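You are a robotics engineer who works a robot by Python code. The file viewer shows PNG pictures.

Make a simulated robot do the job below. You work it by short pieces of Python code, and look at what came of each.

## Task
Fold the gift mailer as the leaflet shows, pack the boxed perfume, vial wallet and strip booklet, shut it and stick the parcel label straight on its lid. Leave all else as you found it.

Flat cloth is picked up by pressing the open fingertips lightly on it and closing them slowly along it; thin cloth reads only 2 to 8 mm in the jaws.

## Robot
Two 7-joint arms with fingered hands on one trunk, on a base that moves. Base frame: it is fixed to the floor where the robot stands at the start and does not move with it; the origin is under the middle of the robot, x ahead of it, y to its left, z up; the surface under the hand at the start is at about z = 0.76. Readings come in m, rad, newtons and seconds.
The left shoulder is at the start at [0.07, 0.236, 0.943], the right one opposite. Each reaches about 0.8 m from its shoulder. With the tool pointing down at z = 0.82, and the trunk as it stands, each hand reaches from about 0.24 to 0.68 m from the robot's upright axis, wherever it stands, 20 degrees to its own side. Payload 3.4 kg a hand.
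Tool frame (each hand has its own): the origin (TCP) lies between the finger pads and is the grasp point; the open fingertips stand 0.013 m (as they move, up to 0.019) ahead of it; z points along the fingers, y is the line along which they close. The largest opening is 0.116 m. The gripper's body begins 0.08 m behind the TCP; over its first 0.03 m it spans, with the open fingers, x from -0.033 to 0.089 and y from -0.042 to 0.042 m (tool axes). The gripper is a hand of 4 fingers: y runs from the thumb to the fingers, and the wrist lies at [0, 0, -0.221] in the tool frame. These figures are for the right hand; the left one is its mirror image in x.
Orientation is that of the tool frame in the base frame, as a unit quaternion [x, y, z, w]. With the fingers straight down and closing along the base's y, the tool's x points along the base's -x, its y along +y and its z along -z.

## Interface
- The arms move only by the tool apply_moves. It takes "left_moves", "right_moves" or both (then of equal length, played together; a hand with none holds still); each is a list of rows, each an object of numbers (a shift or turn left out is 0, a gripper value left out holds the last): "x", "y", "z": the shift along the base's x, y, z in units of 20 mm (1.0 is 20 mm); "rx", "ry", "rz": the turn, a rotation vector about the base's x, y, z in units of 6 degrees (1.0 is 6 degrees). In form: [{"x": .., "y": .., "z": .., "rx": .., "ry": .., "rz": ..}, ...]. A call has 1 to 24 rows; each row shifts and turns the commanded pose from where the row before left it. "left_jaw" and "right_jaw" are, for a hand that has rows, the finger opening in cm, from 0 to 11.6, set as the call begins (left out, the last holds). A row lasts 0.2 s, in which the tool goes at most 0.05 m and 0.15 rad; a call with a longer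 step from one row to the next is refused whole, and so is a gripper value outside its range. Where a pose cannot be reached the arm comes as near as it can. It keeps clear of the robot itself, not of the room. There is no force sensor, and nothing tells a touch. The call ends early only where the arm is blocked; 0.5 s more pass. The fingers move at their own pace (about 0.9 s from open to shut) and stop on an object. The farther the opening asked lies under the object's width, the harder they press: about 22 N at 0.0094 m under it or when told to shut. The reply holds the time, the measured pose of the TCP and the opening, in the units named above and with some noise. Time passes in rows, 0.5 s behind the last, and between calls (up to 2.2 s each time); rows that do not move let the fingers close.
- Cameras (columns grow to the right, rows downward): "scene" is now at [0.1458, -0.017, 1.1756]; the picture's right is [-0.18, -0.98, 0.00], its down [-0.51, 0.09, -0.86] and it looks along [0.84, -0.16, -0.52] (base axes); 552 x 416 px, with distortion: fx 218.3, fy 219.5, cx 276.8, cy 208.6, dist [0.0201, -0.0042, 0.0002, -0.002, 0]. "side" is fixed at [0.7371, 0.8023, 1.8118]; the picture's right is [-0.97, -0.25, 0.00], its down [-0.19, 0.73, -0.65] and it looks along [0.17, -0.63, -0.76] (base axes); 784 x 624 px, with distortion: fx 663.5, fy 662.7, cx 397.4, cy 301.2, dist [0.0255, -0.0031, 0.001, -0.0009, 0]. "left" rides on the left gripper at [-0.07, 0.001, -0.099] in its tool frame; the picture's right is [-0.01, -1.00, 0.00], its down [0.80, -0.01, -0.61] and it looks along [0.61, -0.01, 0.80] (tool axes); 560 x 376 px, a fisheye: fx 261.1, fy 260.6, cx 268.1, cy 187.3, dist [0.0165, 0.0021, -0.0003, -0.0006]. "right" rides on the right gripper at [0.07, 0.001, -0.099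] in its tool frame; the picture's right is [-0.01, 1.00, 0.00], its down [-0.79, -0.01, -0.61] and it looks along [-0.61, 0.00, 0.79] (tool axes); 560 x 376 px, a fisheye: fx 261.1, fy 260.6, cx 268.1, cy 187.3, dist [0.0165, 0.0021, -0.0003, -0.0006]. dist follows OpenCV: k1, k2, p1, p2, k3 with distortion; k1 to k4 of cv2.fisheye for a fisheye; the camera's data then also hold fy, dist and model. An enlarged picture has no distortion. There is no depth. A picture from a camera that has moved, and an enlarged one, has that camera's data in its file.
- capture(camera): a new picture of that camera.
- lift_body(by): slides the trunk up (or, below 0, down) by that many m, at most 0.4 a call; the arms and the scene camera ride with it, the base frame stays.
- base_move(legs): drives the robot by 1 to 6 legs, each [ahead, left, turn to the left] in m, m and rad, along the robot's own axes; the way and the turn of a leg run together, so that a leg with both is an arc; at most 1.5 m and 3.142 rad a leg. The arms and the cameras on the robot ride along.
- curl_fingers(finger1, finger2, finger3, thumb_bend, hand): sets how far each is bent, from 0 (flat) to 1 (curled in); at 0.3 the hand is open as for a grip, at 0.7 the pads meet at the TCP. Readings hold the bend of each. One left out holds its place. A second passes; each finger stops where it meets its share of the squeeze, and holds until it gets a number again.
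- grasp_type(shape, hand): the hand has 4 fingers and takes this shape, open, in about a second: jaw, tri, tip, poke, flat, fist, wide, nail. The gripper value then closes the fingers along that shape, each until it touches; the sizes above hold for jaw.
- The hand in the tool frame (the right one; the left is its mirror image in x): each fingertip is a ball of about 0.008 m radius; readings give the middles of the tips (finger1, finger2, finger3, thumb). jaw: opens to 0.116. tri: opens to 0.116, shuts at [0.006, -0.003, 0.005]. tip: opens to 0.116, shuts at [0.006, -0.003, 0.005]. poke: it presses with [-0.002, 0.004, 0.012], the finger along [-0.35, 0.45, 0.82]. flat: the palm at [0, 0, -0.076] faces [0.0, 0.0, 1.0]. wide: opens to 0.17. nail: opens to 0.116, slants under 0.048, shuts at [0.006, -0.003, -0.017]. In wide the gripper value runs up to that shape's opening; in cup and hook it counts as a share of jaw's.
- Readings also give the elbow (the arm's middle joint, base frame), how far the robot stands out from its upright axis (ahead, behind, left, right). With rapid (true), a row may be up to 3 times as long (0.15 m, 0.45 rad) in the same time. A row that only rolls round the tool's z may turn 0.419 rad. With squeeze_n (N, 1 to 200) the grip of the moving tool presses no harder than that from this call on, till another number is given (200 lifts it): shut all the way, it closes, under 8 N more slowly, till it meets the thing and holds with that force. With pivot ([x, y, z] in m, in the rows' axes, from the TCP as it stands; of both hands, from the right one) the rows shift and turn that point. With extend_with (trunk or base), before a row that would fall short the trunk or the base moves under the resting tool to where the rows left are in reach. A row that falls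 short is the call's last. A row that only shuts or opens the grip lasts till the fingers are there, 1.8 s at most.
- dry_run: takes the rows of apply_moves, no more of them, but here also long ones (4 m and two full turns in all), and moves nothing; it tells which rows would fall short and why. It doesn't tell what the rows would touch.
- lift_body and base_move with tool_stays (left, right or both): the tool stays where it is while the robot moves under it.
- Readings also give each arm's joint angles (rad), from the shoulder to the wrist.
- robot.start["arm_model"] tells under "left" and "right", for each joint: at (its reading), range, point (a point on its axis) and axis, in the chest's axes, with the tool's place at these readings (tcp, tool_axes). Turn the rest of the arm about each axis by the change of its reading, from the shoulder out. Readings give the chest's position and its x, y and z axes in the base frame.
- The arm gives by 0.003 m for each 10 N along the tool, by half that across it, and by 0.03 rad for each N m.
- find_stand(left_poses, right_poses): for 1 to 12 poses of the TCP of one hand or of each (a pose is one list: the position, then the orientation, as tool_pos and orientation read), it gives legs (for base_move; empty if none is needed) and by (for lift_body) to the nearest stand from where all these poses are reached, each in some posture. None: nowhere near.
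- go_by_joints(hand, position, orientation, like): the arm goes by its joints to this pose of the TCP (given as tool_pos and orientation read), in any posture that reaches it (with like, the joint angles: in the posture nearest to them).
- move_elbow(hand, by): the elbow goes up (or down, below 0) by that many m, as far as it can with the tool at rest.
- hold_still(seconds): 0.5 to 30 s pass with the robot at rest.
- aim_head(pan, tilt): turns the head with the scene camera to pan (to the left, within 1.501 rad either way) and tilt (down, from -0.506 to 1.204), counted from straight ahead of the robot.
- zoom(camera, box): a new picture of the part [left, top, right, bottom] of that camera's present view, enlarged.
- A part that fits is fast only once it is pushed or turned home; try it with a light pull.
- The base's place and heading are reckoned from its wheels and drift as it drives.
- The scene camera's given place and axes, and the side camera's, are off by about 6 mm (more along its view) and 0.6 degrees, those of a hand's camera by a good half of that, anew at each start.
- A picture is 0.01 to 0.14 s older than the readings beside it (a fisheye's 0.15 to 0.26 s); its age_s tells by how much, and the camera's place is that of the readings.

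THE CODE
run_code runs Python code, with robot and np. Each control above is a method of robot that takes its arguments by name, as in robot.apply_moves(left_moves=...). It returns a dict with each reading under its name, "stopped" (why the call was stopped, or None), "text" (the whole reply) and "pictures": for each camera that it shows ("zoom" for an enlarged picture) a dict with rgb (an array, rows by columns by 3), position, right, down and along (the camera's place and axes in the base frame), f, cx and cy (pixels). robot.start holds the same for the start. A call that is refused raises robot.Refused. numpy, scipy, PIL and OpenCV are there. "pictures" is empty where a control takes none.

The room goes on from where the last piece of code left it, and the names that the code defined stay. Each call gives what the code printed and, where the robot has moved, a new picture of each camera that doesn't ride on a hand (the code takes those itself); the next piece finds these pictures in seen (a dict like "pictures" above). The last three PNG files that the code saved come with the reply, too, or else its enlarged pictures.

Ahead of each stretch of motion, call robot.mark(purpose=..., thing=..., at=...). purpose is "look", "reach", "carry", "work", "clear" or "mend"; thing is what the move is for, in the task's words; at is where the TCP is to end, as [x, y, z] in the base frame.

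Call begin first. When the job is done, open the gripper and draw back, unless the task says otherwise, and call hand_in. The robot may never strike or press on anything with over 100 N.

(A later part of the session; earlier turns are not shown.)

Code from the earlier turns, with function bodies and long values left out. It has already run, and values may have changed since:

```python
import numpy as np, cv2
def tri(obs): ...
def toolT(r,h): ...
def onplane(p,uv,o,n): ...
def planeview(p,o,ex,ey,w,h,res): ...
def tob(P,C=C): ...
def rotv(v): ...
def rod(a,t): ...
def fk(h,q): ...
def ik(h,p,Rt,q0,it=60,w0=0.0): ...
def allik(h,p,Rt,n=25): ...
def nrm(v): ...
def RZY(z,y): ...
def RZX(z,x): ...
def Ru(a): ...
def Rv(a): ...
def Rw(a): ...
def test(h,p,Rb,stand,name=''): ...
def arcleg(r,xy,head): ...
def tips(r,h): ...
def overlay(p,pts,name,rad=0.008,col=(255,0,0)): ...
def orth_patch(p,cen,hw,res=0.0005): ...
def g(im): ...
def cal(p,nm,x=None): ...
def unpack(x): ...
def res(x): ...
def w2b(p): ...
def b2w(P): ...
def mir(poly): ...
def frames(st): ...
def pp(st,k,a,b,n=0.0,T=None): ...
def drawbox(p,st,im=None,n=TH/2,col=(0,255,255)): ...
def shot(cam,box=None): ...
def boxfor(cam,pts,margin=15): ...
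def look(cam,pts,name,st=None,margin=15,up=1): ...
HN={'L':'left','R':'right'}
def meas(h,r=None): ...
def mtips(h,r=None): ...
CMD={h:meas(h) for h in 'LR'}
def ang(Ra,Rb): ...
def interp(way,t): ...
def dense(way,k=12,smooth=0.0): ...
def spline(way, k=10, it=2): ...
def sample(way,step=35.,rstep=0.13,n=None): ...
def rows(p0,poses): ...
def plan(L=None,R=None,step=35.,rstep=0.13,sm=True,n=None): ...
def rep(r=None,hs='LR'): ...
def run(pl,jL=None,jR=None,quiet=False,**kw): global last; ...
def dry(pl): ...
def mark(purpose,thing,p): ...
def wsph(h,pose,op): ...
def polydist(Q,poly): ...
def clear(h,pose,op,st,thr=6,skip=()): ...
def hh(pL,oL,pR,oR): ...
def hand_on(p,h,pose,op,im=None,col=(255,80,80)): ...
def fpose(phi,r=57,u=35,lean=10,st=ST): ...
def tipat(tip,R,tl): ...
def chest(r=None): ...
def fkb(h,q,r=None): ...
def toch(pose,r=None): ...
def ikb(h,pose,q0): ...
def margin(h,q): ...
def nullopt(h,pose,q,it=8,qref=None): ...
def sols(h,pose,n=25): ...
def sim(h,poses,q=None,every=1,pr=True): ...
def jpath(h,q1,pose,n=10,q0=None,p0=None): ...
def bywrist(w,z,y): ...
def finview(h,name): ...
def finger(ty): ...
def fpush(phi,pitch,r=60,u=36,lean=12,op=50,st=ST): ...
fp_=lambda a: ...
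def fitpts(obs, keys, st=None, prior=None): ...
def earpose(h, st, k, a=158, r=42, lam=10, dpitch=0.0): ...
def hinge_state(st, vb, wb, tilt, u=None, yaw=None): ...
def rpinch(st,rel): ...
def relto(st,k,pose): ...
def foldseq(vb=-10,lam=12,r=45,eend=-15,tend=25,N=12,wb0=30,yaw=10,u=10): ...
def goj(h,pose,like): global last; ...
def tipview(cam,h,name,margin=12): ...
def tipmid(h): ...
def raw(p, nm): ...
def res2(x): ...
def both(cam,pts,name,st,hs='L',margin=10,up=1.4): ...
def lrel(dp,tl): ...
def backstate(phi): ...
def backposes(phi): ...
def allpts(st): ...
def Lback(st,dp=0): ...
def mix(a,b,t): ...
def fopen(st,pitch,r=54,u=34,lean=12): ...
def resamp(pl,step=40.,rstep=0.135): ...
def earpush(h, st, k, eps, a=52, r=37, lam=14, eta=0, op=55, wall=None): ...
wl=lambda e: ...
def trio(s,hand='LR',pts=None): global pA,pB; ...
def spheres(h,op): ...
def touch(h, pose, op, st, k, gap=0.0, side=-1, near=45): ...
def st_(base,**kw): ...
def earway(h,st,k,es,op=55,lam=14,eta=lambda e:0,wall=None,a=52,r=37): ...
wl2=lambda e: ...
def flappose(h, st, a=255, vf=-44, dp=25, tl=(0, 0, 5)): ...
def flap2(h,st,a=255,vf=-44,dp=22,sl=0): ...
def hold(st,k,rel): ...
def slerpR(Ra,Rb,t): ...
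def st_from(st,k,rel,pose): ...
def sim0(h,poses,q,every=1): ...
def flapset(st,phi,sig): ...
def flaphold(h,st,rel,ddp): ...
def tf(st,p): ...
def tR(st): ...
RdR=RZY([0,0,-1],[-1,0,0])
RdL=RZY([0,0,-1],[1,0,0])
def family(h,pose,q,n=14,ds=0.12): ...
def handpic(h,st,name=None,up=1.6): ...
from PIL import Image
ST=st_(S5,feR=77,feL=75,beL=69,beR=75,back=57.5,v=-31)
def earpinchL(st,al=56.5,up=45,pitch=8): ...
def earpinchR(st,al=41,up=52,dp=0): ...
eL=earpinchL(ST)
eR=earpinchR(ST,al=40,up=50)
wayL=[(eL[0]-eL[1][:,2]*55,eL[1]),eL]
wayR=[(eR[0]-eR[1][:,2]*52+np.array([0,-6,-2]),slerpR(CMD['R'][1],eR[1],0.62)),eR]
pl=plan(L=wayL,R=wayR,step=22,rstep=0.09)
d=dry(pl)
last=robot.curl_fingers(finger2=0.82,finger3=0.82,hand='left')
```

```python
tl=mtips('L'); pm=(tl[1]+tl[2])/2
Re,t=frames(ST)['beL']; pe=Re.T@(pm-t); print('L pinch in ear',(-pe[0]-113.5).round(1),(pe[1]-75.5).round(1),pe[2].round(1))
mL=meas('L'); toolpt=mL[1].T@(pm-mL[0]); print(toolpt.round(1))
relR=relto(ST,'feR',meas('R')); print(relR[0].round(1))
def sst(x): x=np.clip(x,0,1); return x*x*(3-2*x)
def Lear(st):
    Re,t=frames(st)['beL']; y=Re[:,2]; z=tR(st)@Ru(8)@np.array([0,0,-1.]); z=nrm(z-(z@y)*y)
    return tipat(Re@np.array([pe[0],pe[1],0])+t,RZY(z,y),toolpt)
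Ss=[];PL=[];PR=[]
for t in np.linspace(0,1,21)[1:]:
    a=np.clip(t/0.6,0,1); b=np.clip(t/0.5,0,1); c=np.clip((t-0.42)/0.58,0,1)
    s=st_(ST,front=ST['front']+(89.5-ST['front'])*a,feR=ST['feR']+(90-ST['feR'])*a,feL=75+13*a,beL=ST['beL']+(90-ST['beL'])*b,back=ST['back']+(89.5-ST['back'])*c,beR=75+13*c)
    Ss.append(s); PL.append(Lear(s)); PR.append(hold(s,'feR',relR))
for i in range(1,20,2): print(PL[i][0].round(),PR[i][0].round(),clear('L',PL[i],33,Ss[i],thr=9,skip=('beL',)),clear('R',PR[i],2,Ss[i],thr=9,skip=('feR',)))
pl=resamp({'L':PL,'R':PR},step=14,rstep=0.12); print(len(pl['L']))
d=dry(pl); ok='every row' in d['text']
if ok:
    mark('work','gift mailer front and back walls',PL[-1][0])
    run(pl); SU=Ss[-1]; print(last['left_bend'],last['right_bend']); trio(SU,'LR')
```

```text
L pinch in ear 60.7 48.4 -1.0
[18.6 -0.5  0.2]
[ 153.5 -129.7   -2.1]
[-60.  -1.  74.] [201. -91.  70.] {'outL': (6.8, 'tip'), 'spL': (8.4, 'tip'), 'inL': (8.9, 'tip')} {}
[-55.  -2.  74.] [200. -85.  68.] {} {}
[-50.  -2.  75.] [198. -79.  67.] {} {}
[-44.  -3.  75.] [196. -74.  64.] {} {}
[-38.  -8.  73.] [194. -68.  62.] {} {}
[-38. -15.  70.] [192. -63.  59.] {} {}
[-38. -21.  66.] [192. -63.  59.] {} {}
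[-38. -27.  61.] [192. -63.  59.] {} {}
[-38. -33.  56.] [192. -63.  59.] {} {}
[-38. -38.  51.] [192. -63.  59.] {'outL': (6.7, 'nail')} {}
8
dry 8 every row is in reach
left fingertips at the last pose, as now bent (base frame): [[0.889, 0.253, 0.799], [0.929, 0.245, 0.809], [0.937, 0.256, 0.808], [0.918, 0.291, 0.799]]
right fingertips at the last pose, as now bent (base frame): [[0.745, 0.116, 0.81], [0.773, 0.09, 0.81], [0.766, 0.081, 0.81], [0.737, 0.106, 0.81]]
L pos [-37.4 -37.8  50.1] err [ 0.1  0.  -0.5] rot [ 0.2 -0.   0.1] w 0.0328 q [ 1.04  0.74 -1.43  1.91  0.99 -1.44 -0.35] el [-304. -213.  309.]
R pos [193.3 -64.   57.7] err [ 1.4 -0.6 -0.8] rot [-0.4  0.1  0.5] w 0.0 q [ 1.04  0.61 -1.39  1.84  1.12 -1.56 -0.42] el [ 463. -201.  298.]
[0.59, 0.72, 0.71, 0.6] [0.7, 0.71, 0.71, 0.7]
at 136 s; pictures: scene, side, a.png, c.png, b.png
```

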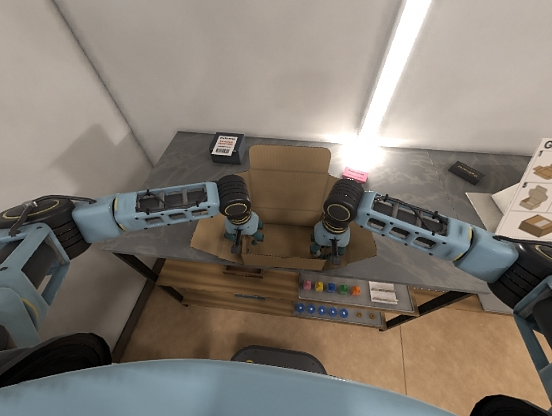

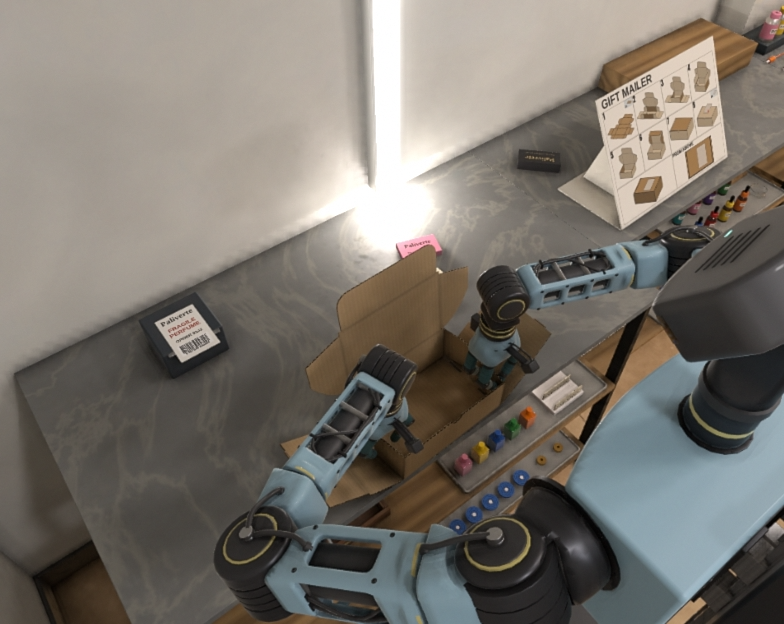

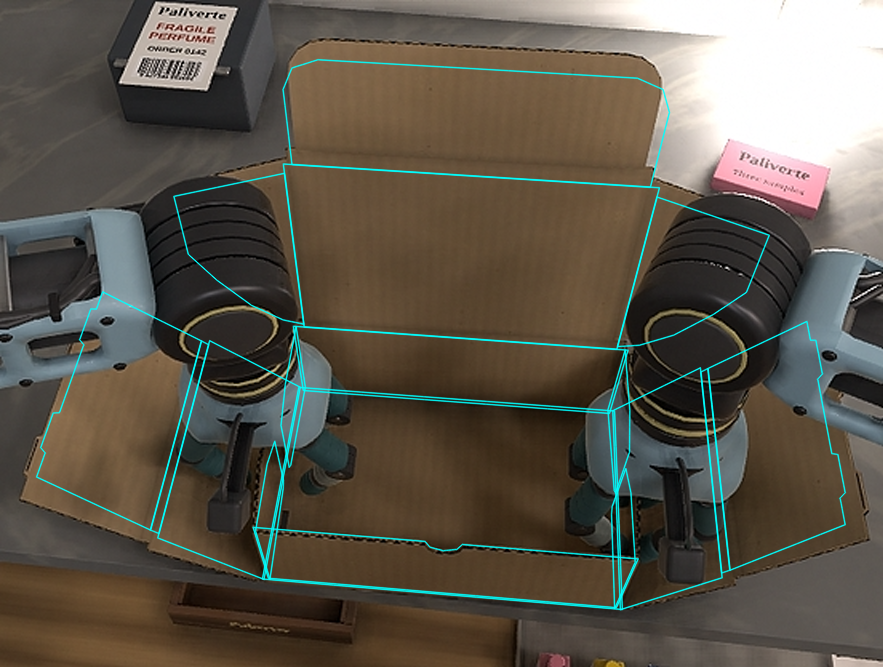

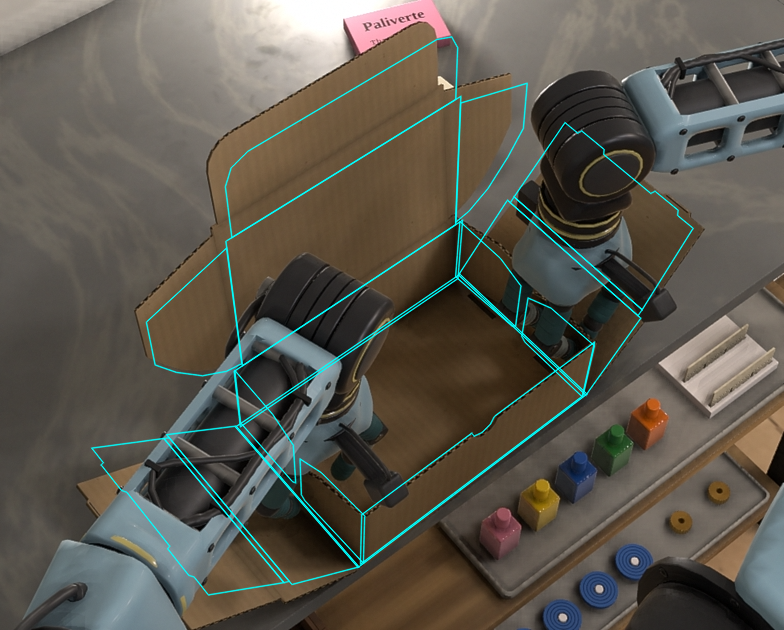

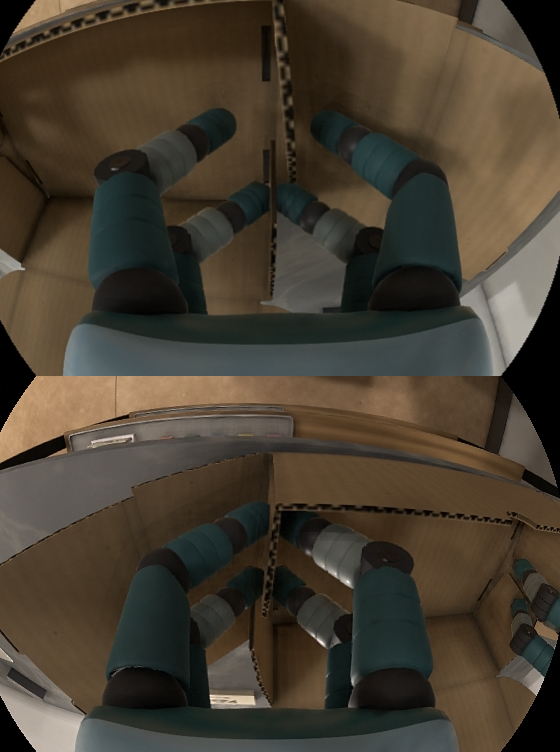

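```python
last=robot.curl_fingers(finger1=0.82,thumb_bend=0.82,hand='left'); rep(hs='L')
print(last['left_bend'],last['left_fingertips'])
SU=st_(SU,lid=-7,outR=41,outL=33,beR=80,feL=90)
def hview(h,st,up=1.7,box=None):
    p=shot(HN[h],box); globals()['p'+h+'c']=p; im=Image.fromarray(np.array(drawbox(p,st))); return np.array(im.resize((int(im.width*up),int(im.height*up)),Image.LANCZOS))
pts=[pp(SU,'back',113.5,154),pp(SU,'base',117,-75.5),pp(SU,'front',113.5,-152),pp(SU,'outR',196,76),pp(SU,'base',60,75)]
pB=look('side',pts,'c.png',SU,margin=12,up=1.3)
pts=[pp(SU,'back',113.5,154),pp(SU,'back',-113.5,154),pp(SU,'base',117,-75.5),pp(SU,'base',-117,-75.5),pp(SU,'front',113.5,-152),pp(SU,'front',-113.5,-152)]
pA=look('scene',pts,'a.png',SU,margin=10,up=1.7)
Image.fromarray(np.vstack([hview('L',SU),hview('R',SU)])).save('b.png')
```

```text
L pos [-38.2 -38.4  50.1] err [-0.7 -0.6 -0.5] rot [ 0.2 -0.   0.1] w 0.0 q [ 1.04  0.74 -1.43  1.91  0.99 -1.44 -0.35] el [-304. -214.  305.]
[0.66, 0.72, 0.71, 0.8] [[-0.0197, 0.0146, 0.0019], [0.0183, 0.0065, 0.0], [0.019, -0.0075, 0.0004], [-0.0185, 0.0005, -0.0011]]
at 137 s; pictures: scene, side, c.png, a.png, b.png
```

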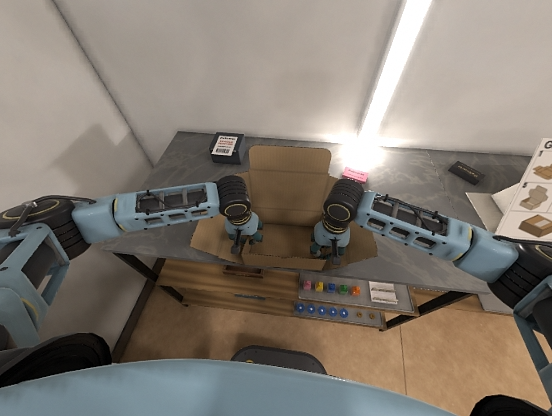

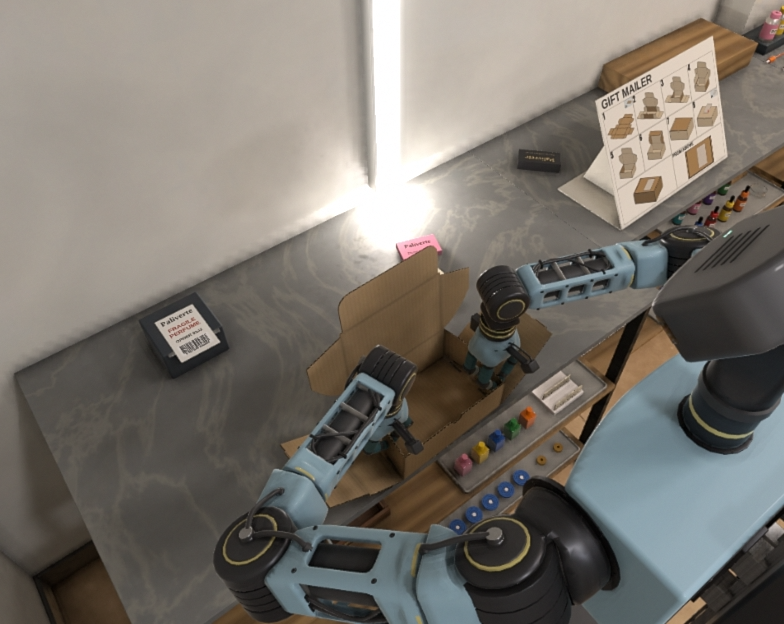

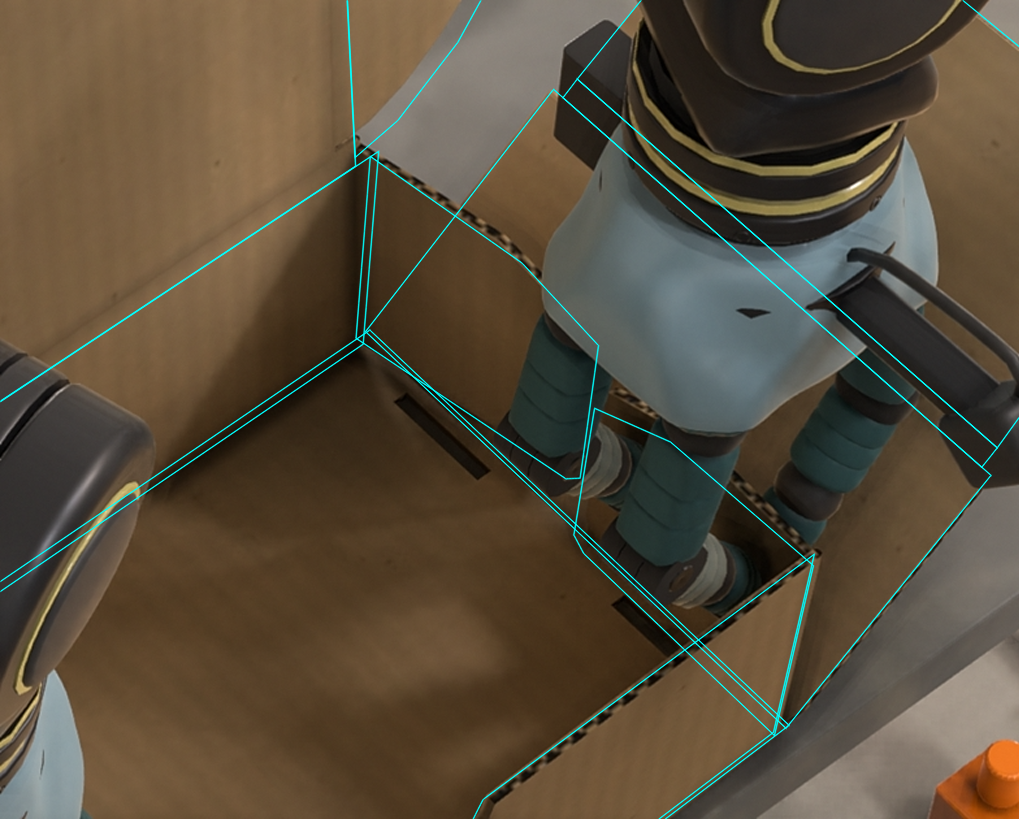

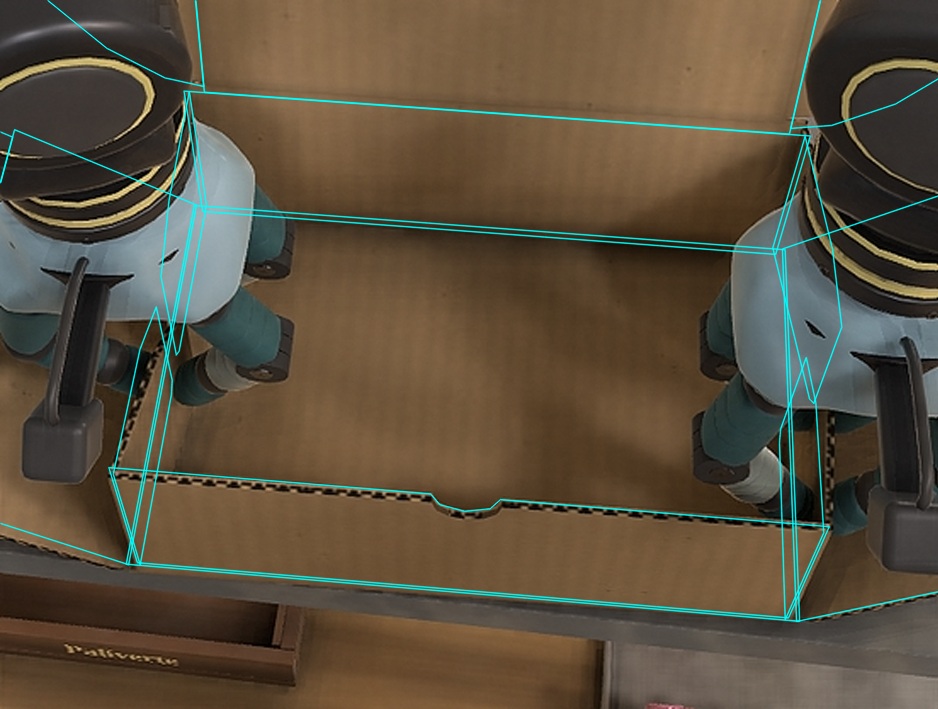

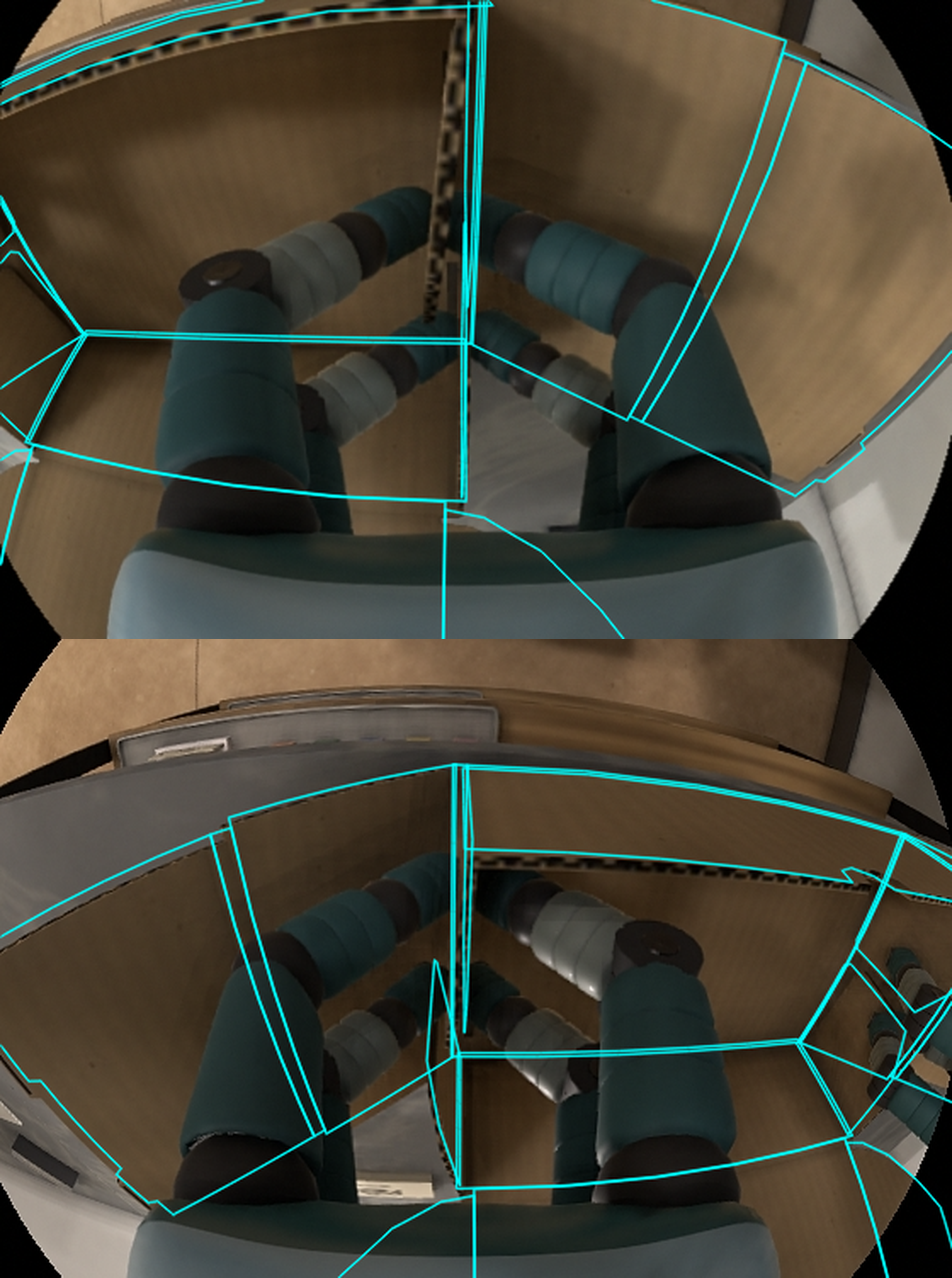

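```python
SU=st_(SU,back=86.5,lid=-5,beR=81,feL=96,outR=40,spR=1,inR=1,feR=88)
YA,YB=14.5,53.5
def vstate(st,h,phi,sig): return st_(st,**{'out'+h:phi,'sp'+h:sig/2,'in'+h:sig/2})
def Rhand(h,st,psi):
    return tR(st)@(Rv(90-psi)@RdR if h=='R' else Rv(psi-90)@RdL)
def Bpt(h,st,d,off=9.5,v=0):
    sg=1 if h=='R' else -1; Ri,t=frames(st)['in'+h]; return Ri@np.array([sg*(202+d),v,-off])+t
def vpose(h,st,d,psi,off=9.5,v=0): return tipat(Bpt(h,st,d,off,v),Rhand(h,st,psi),(0,YB,5))
def totray(st,p): 
    Rb,t=frames(st)['base']; return Rb.T@(np.array(p)-t)+[0,0,4]
def vpath(h,st,phi0,d0=44,uA=127.0):
    sg=1 if h=='R' else -1; out=[]
    for t in np.linspace(0,1,11):
        s=vstate(st,h,phi0+(90-phi0)*t,2+8*t); out.append((s,vpose(h,s,d0,np.interp(t,[0,1],[min(phi0-9,34),38]))))
    for sig in np.linspace(10,137,26)[1:]:
        s=vstate(st,h,90,sig); d=d0+np.clip((sig-70)/40,0,1)*7
        if sig>110:
            for d in np.arange(51,72,0.1):
                if sg*totray(s,Bpt(h,s,d))[0]<=uA-(YA+YB)*np.sin(np.radians(np.interp(sig,[110,137],[80,88]))): break
        uB=sg*totray(s,Bpt(h,s,d))[0]
        psi=max(38,np.degrees(np.arcsin(np.clip((uA-uB)/(YA+YB),0,1))))
        if sig>110: psi=np.interp(sig,[110,137],[80,88])
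        out.append((s,vpose(h,s,d,psi)))
    return out
VP=vpath('R',SU,40)
opV=(2*(YB-7),2*(YA-7))
for s,ps in VP[::2]+[VP[-1]]:
    B=totray(s,ps[0]+ps[1]@[0,YB,5]); A=totray(s,ps[0]+ps[1]@[0,-YA,2])
    print(round(s['outR']),round(2*s['spR']),'psi',round(np.degrees(np.arcsin(-ps[1][2,2]))),'B',B[[0,2]].round(),'A',A[[0,2]].round(),clear('R',ps,opV,s,thr=6,skip=('feR','beR')))
```

```text
40 2 psi 31 B [221.  81.] A [259.  24.] {'inR': (-0.1, 'nail')}
50 4 psi 32 B [205.  99.] A [244.  43.] {'inR': (-0.9, 'nail')}
60 5 psi 34 B [186. 114.] A [227.  59.] {'inR': (-1.5, 'nail')}
70 7 psi 35 B [165. 125.] A [207.  71.] {'inR': (-1.8, 'nail')}
80 8 psi 37 B [142. 131.] A [185.  79.] {'inR': (-2.0, 'nail')}
90 10 psi 38 B [118. 134.] A [162.  82.] {'inR': (-1.9, 'nail')}
90 20 psi 38 B [110. 133.] A [154.  82.] {'inR': (-1.7, 'nail')}
90 30 psi 38 B [101. 132.] A [146.  80.] {'inR': (-1.2, 'nail')}
90 40 psi 38 B [ 94. 128.] A [138.  77.] {'inR': (-0.5, 'nail')}
90 51 psi 38 B [ 86. 124.] A [131.  72.] {'outR': (1.4, 'nail'), 'inR': (0.0, 'tip')}
90 61 psi 44 B [ 80. 118.] A [129.  71.] {'outR': (0.5, 'tip'), 'inR': (0.0, 'tip')}
90 71 psi 50 B [ 75. 111.] A [129.  70.] {'outR': (0.5, 'tip'), 'inR': (0.0, 'tip')}
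90 81 psi 58 B [ 69. 104.] A [129.  71.] {'outR': (0.5, 'tip'), 'inR': (0.0, 'tip')}
90 91 psi 66 B [65. 96.] A [128.  71.] {'outR': (0.5, 'tip'), 'inR': (0.0, 'tip')}
90 101 psi 73 B [62. 86.] A [128.  69.] {'outR': (0.5, 'tip'), 'inR': (0.0, 'tip')}
90 112 psi 80 B [60. 76.] A [127.  68.] {'outR': (0.5, 'tip'), 'inR': (-0.0, 'tip')}
90 122 psi 83 B [59. 65.] A [127.  60.] {'outR': (0.5, 'tip'), 'inR': (-0.0, 'tip')}
90 132 psi 86 B [59. 51.] A [127.  50.] {'outR': (0.5, 'tip'), 'inR': (-0.0, 'tip')}
90 137 psi 88 B [59. 43.] A [127.  44.] {'outR': (0.4, 'tip'), 'inR': (-0.0, 'tip')}
at 137 s; pictures: none, as the robot has not moved
```

```python
s0=vstate(SU,'R',40,2)
start=vpose('R',s0,55,31,off=15)
pre=(start[0]-start[1][:,2]*42+np.array([0,0,0.]),start[1])
def TP(st,h,u,v,w,psi): return (tf(st,[u,v,w]),Rhand(h,st,psi))
way=[TP(SU,'R',120,-33,106,88),TP(SU,'R',190,-20,140,72),TP(SU,'R',300,-4,122,46),(pre[0]+np.array([14,0,14.]),Rhand('R',SU,34)),pre]
pl=plan(R=way,step=36,rstep=0.13)
for ps in pl['R']+[start]: print(totray(SU,ps[0]).round(),clear('R',ps,opV,s0,thr=12))
d=dry({'R':pl['R']+plan(R=[pre,start])['R'][-1:]}); ok='every row' in d['text']
_=sim('R',pl['R']+[p for s,p in VP],every=6)
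```

```text
[121. -33.  93.] {}
[146. -28. 118.] {}
[177. -23. 131.] {}
[209. -17. 134.] {'inR': (11.7, 'tip')}
[241. -13. 132.] {'inR': (2.1, 'nail')}
[271.  -8. 125.] {}
[296.  -4. 114.] {}
[310.  -2.  91.] {}
[301.  -0.  63.] {}
[265.  -0.  41.] {'inR': (5.4, 'nail')}
dry 10 every row is in reach
right fingertips at the last pose, as now bent (base frame): [[0.683, -0.026, 0.801], [0.713, -0.05, 0.799], [0.709, -0.055, 0.789], [0.68, -0.031, 0.791]]
0 [ 1.09  0.66 -1.36  1.9   1.2  -1.57 -0.42] m 0.43 el [ 476. -200.  315.] 
6 [ 0.8   1.21 -1.05  1.52  2.13 -1.26 -1.57] m 0.73 el [ 577. -313.  344.] 
12 [ 0.6   0.99 -0.92  1.38  2.19 -1.2  -1.7 ] m 0.68 el [ 546. -300.  287.] 
18 [ 0.62  0.96 -0.9   1.61  1.98 -1.11 -1.39] m 0.88 el [ 541. -293.  285.] 
24 [ 0.61  0.89 -0.9   1.65  1.88 -1.08 -1.29] m 0.87 el [ 528. -286.  273.] 
30 [ 0.68  0.85 -0.97  1.7   1.67 -1.1  -1.09] m 0.81 el [ 520. -272.  274.] 
36 [ 0.91  0.74 -1.17  1.77  1.32 -1.32 -0.7 ] m 0.69 el [ 494. -228.  292.] 
42 [ 1.06  0.6  -1.37  1.7   1.19 -1.45 -0.53] m 0.55 el [ 461. -195.  304.] 
44 [ 1.08  0.56 -1.43  1.67  1.17 -1.46 -0.51] m 0.55 el [ 451. -189.  305.]
at 137 s; pictures: scene, side
```

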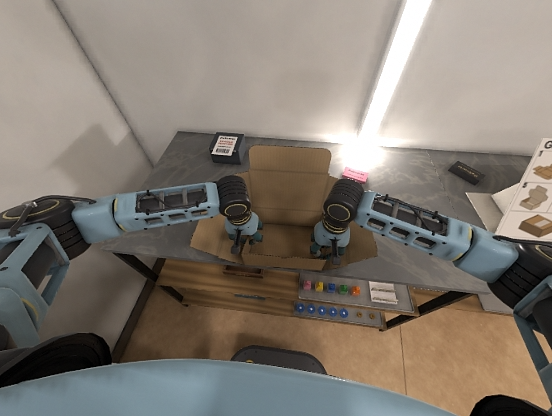

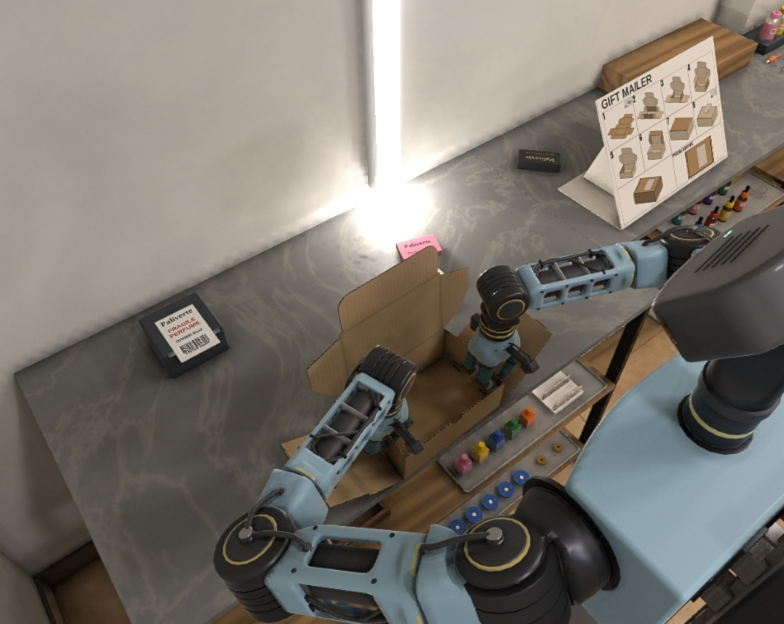

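```python
way=[TP(SU,'R',124,-33,108,88),TP(SU,'R',190,-20,150,72),TP(SU,'R',300,-4,134,46),(pre[0]+np.array([14,0,14.]),Rhand('R',SU,34)),pre]
pl=plan(R=way,step=38,rstep=0.135)
print([clear('R',ps,opV,s0,thr=12) for ps in pl['R']])
mark('reach','gift mailer right side wall',start[0])
last=robot.curl_fingers(finger1=0.382,finger2=0.382,finger3=0.66,thumb_bend=0.66,hand='right'); print(last['right_bend'],last['right_fingertips'])
run(pl); print(last['right_bend'],last['right_fingertips'],last['left_bend'])
trio(s0,'R')
```

```text
[{}, {}, {}, {}, {'inR': (9.7, 'nail')}, {}, {}, {}, {}]
[0.45, 0.46, 0.67, 0.69] [[0.0189, 0.044, 0.0065], [-0.0188, 0.0421, 0.0085], [-0.0198, -0.0132, 0.0041], [0.0191, -0.0087, 0.0034]]
R pos [375.4 -23.   59.4] err [-0.5 -1.3 -3.3] rot [ 0.  -0.4  0.1] w 0.0521 q [ 0.67  1.03 -1.    1.16  2.33 -1.35 -1.89] el [ 551. -295.  300.]
[0.38, 0.38, 0.66, 0.66] [[0.0193, 0.0534, 0.0038], [-0.0193, 0.0537, 0.0052], [-0.0193, -0.013, 0.0045], [0.019, -0.0133, 0.0042]] [0.65, 0.72, 0.71, 0.82]
at 141 s; pictures: scene, side, a.png, c.png, b.png
```

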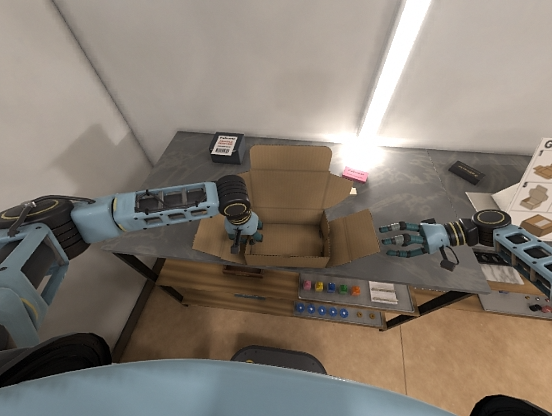

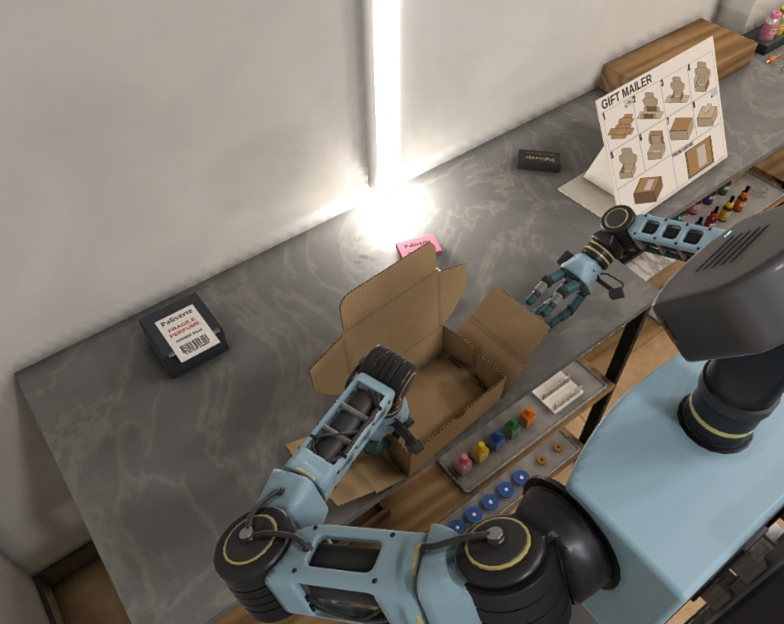

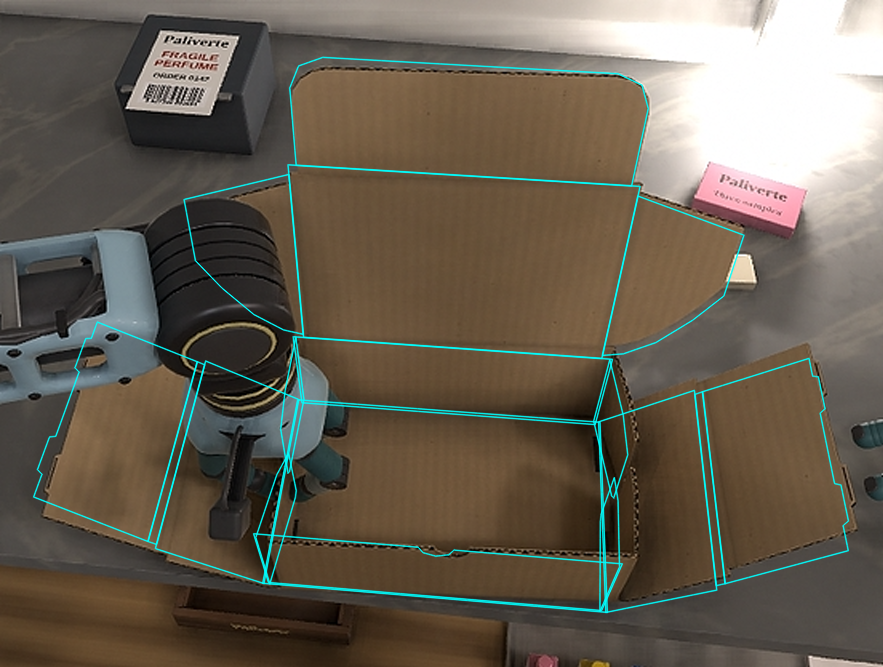

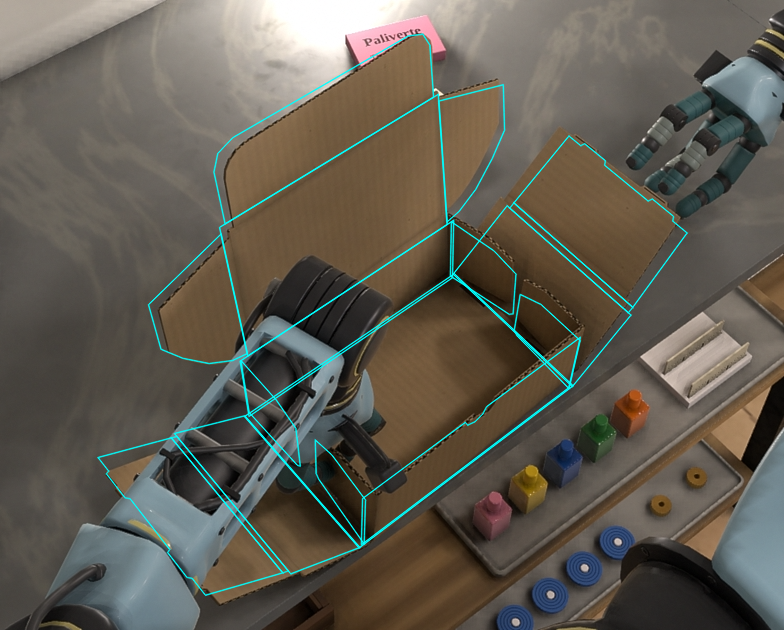

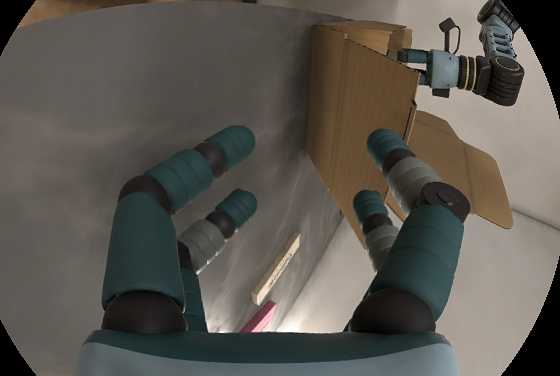

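```python
print(last['left_fingertips'])
obs=[(pA,(42,516),'inL',-279,-69),(pB,(216,603),'inL',-279,-69),(pA,(807,344),'inR',279,69.5),(pA,(856,531),'inR',279,-69),(pB,(562,129),'inR',279,69.5),(pB,(680,220),'inR',279,-69),(pA,(638,555),'front',113.5,-152.5),(pB,(584,325),'front',113.5,-152.5),(pA,(267,541),'front',-113.5,-152.5),(pB,(367,497),'front',-113.5,-152.5),(pA,(622,601),'base',117,-75.5),(pB,(499,79),'wR',175,269),(pA,(743,229),'wR',175,269),(pB,(157,307),'wL',-175,269),(pA,(616,356),'back',113.5,154),(pB,(452,215),'back',113.5,154)]
S6=fitpts(obs,['u','v','yaw','front','back','lid','outL','outR'],s0)
pts=[pp(S6,'back',113.5,154),pp(S6,'base',117,-75.5),pp(S6,'front',113.5,-152),pp(S6,'outR',196,76),pp(S6,'base',60,75)]
pB=look('side',pts,'c.png',S6,margin=12,up=1.3)
pts=[pp(S6,'back',113.5,154),pp(S6,'back',-113.5,154),pp(S6,'base',117,-75.5),pp(S6,'base',-117,-75.5),pp(S6,'inR',279,-69),pp(S6,'front',-113.5,-152)]
pA=look('scene',pts,'a.png',S6,margin=10,up=1.7)
Image.fromarray(np.vstack([hview('L',S6),hview('R',S6)])).save('b.png')
```

```text
[[-0.0189, 0.0155, 0.0021], [0.0183, 0.0065, 0.0], [0.019, -0.0075, 0.0004], [-0.0194, 0.0035, -0.0019]]
{'u': 80.9, 'v': -28.6, 'yaw': 4.0, 'front': 90.1, 'back': 89.7, 'lid': -8.4, 'outL': 30.6, 'outR': 41.4} res [-1.9 -1.8  0.4  0.4  1.  -0.7  0.4  0.5 -1.2 -2.5  1.8 -1.  -1.7  0.3 -1.6  1.3 -0.6 -1.5  4.7 -2.2 -2.2  2.1  0.1 -0.1  1.4 -1.  -0.8  1.4 -0.3 -0.8  0.6
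  0.5]
at 141 s; pictures: c.png, a.png, b.png
```

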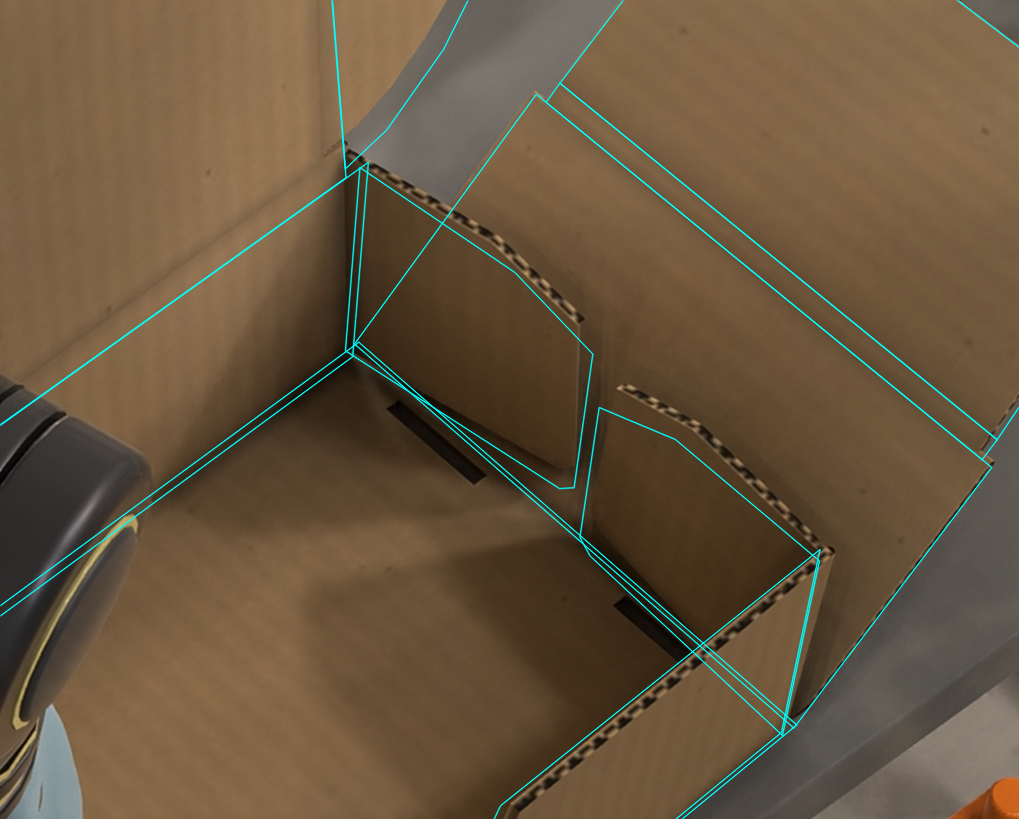

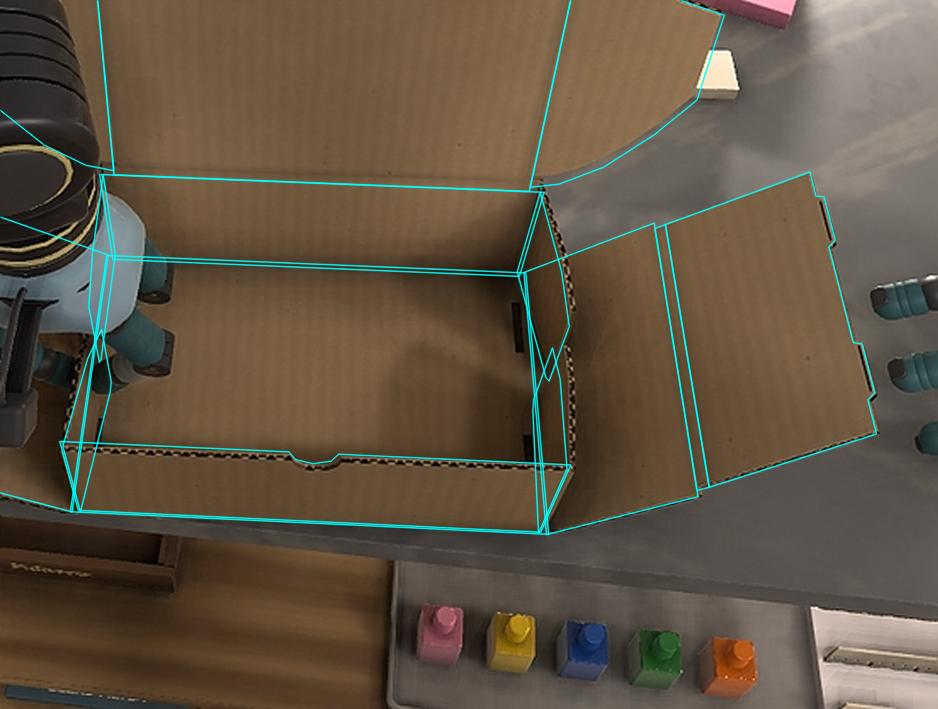

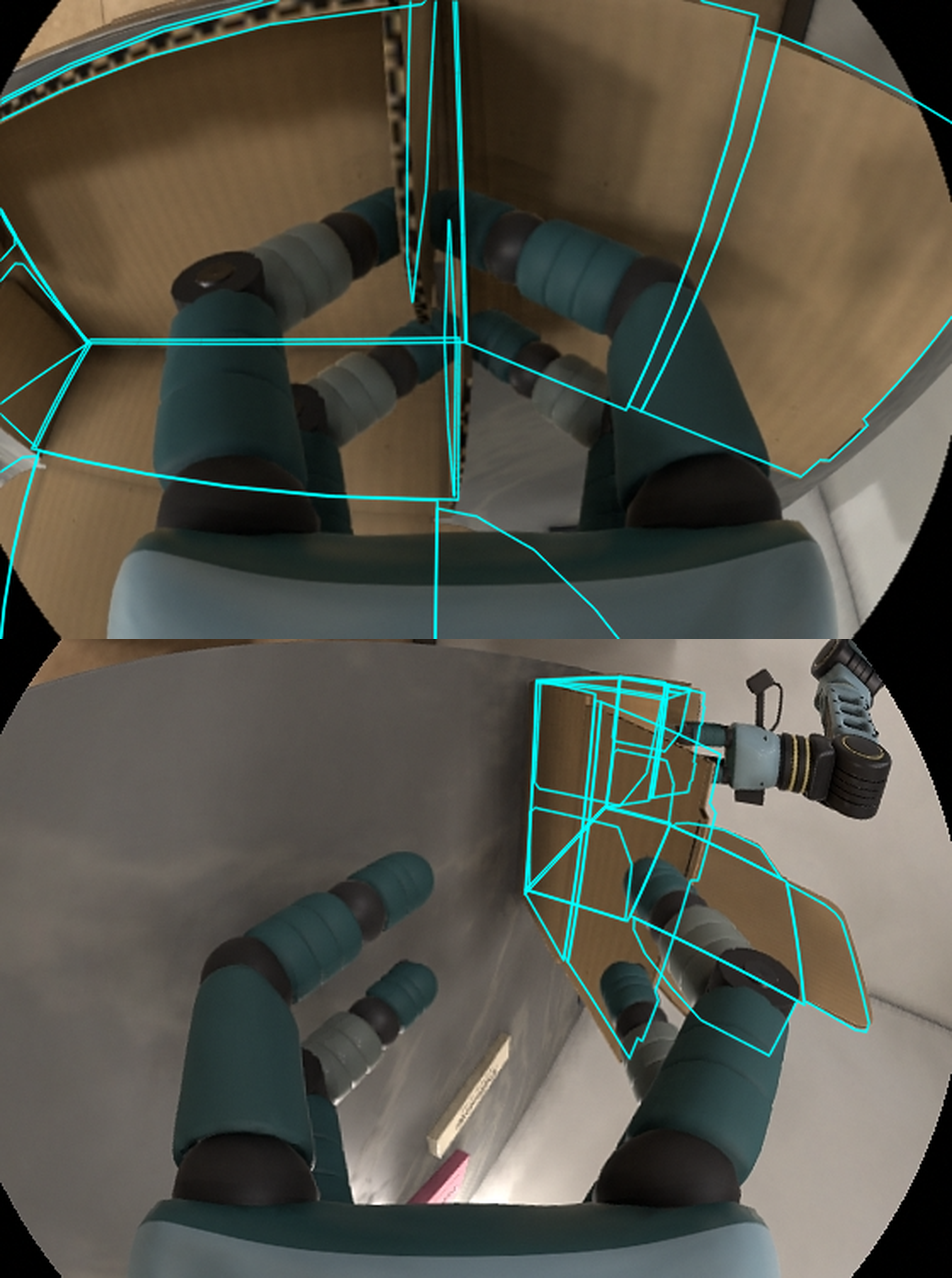

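```python
YA=13.2; opV=(2*(YB-7),2*(YA-7))
S6=st_(S6,back=87,lid=-6,feR=83,beR=81)
s0=vstate(S6,'R',40.5,2); start=vpose('R',s0,55,31,off=14)
poses=[(start[0]-start[1][:,2]*20,start[1]),start]; Ss=[s0,s0]
for t in np.linspace(0,1,9)[1:]:
    s=vstate(st_(S6,u=S6['u']-2*t),'R',41+49*t,2+14*t); poses.append(vpose('R',s,np.interp(t,[0,0.4,1],[55,46,44]),31+7*t)); Ss.append(s)
for s,ps in zip(Ss,poses): print(totray(s,ps[0]).round(),clear('R',ps,opV,s,thr=12,skip=('feR','beR')))
pl=resamp({'R':poses},step=20,rstep=0.1); print(len(pl['R']))
d=dry(pl); ok='every row' in d['text']
def views(s,h='R'):
    global pA,pB
    sg=1 if h=='R' else -1
    pts=[pp(s,'back',sg*113.5,154),pp(s,'base',sg*117,-75.5),pp(s,'front',sg*113.5,-152),pp(s,'in'+h,sg*279,70),pp(s,'in'+h,sg*279,-70),pp(s,'base',sg*20,75),pp(s,'base',sg*20,-75)]
    pB=look('side',pts,'c.png',s,margin=12,up=1.2)
    pts=[pp(s,'back',113.5,154),pp(s,'back',-113.5,154),pp(s,'base',117,-75.5),pp(s,'base',-117,-75.5),pp(s,'in'+h,sg*279,-69),pp(s,'front',-113.5,-152),pp(s,'front',113.5,-152)]
    pA=look('scene',pts,'a.png',s,margin=12,up=1.7)
    Image.fromarray(np.vstack([shot('left')['rgb'],shot('right')['rgb']])).resize((784,1053),Image.LANCZOS).save('b.png')
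if ok:
    mark('work','gift mailer right side wall',poses[-1][0])
    run(pl); S7=Ss[-1]; print(last['left_fingertips']); views(S7)
```

```text
[281.  -0.  53.] {'inR': (8.3, 'nail')}
[263.  -0.  43.] {'inR': (4.4, 'nail')}
[247.  -0.  58.] {'inR': (-0.7, 'nail')}
[235.  -0.  67.] {'inR': (-1.2, 'nail')}
[221.  -0.  75.] {'inR': (-1.5, 'nail')}
[208.  -0.  82.] {'inR': (-1.8, 'nail')}
[194.   0.  88.] {'inR': (-1.9, 'nail')}
[179.  -0.  92.] {'inR': (-2.0, 'nail')}
[165.  -0.  94.] {'inR': (-2.0, 'nail')}
[150.  -0.  95.] {'inR': (-1.8, 'nail')}
9
dry 9 every row is in reach
right fingertips at the last pose, as now bent (base frame): [[0.772, 0.082, 0.89], [0.804, 0.061, 0.89], [0.78, 0.027, 0.837], [0.748, 0.047, 0.838]]
R pos [230.4 -18.6  96.4] err [ 1.8 -0.4  1.6] rot [-0.1 -0.4  0.3] w 0.0519 q [ 0.79  0.95 -1.1   1.58  2.04 -1.08 -1.4 ] el [ 543. -271.  301.]
[[-0.0193, 0.0166, 0.0017], [0.0183, 0.0065, 0.0], [0.019, -0.0075, 0.0004], [-0.0194, 0.0035, -0.0019]]
at 144 s; pictures: scene, side, c.png, a.png, b.png
```

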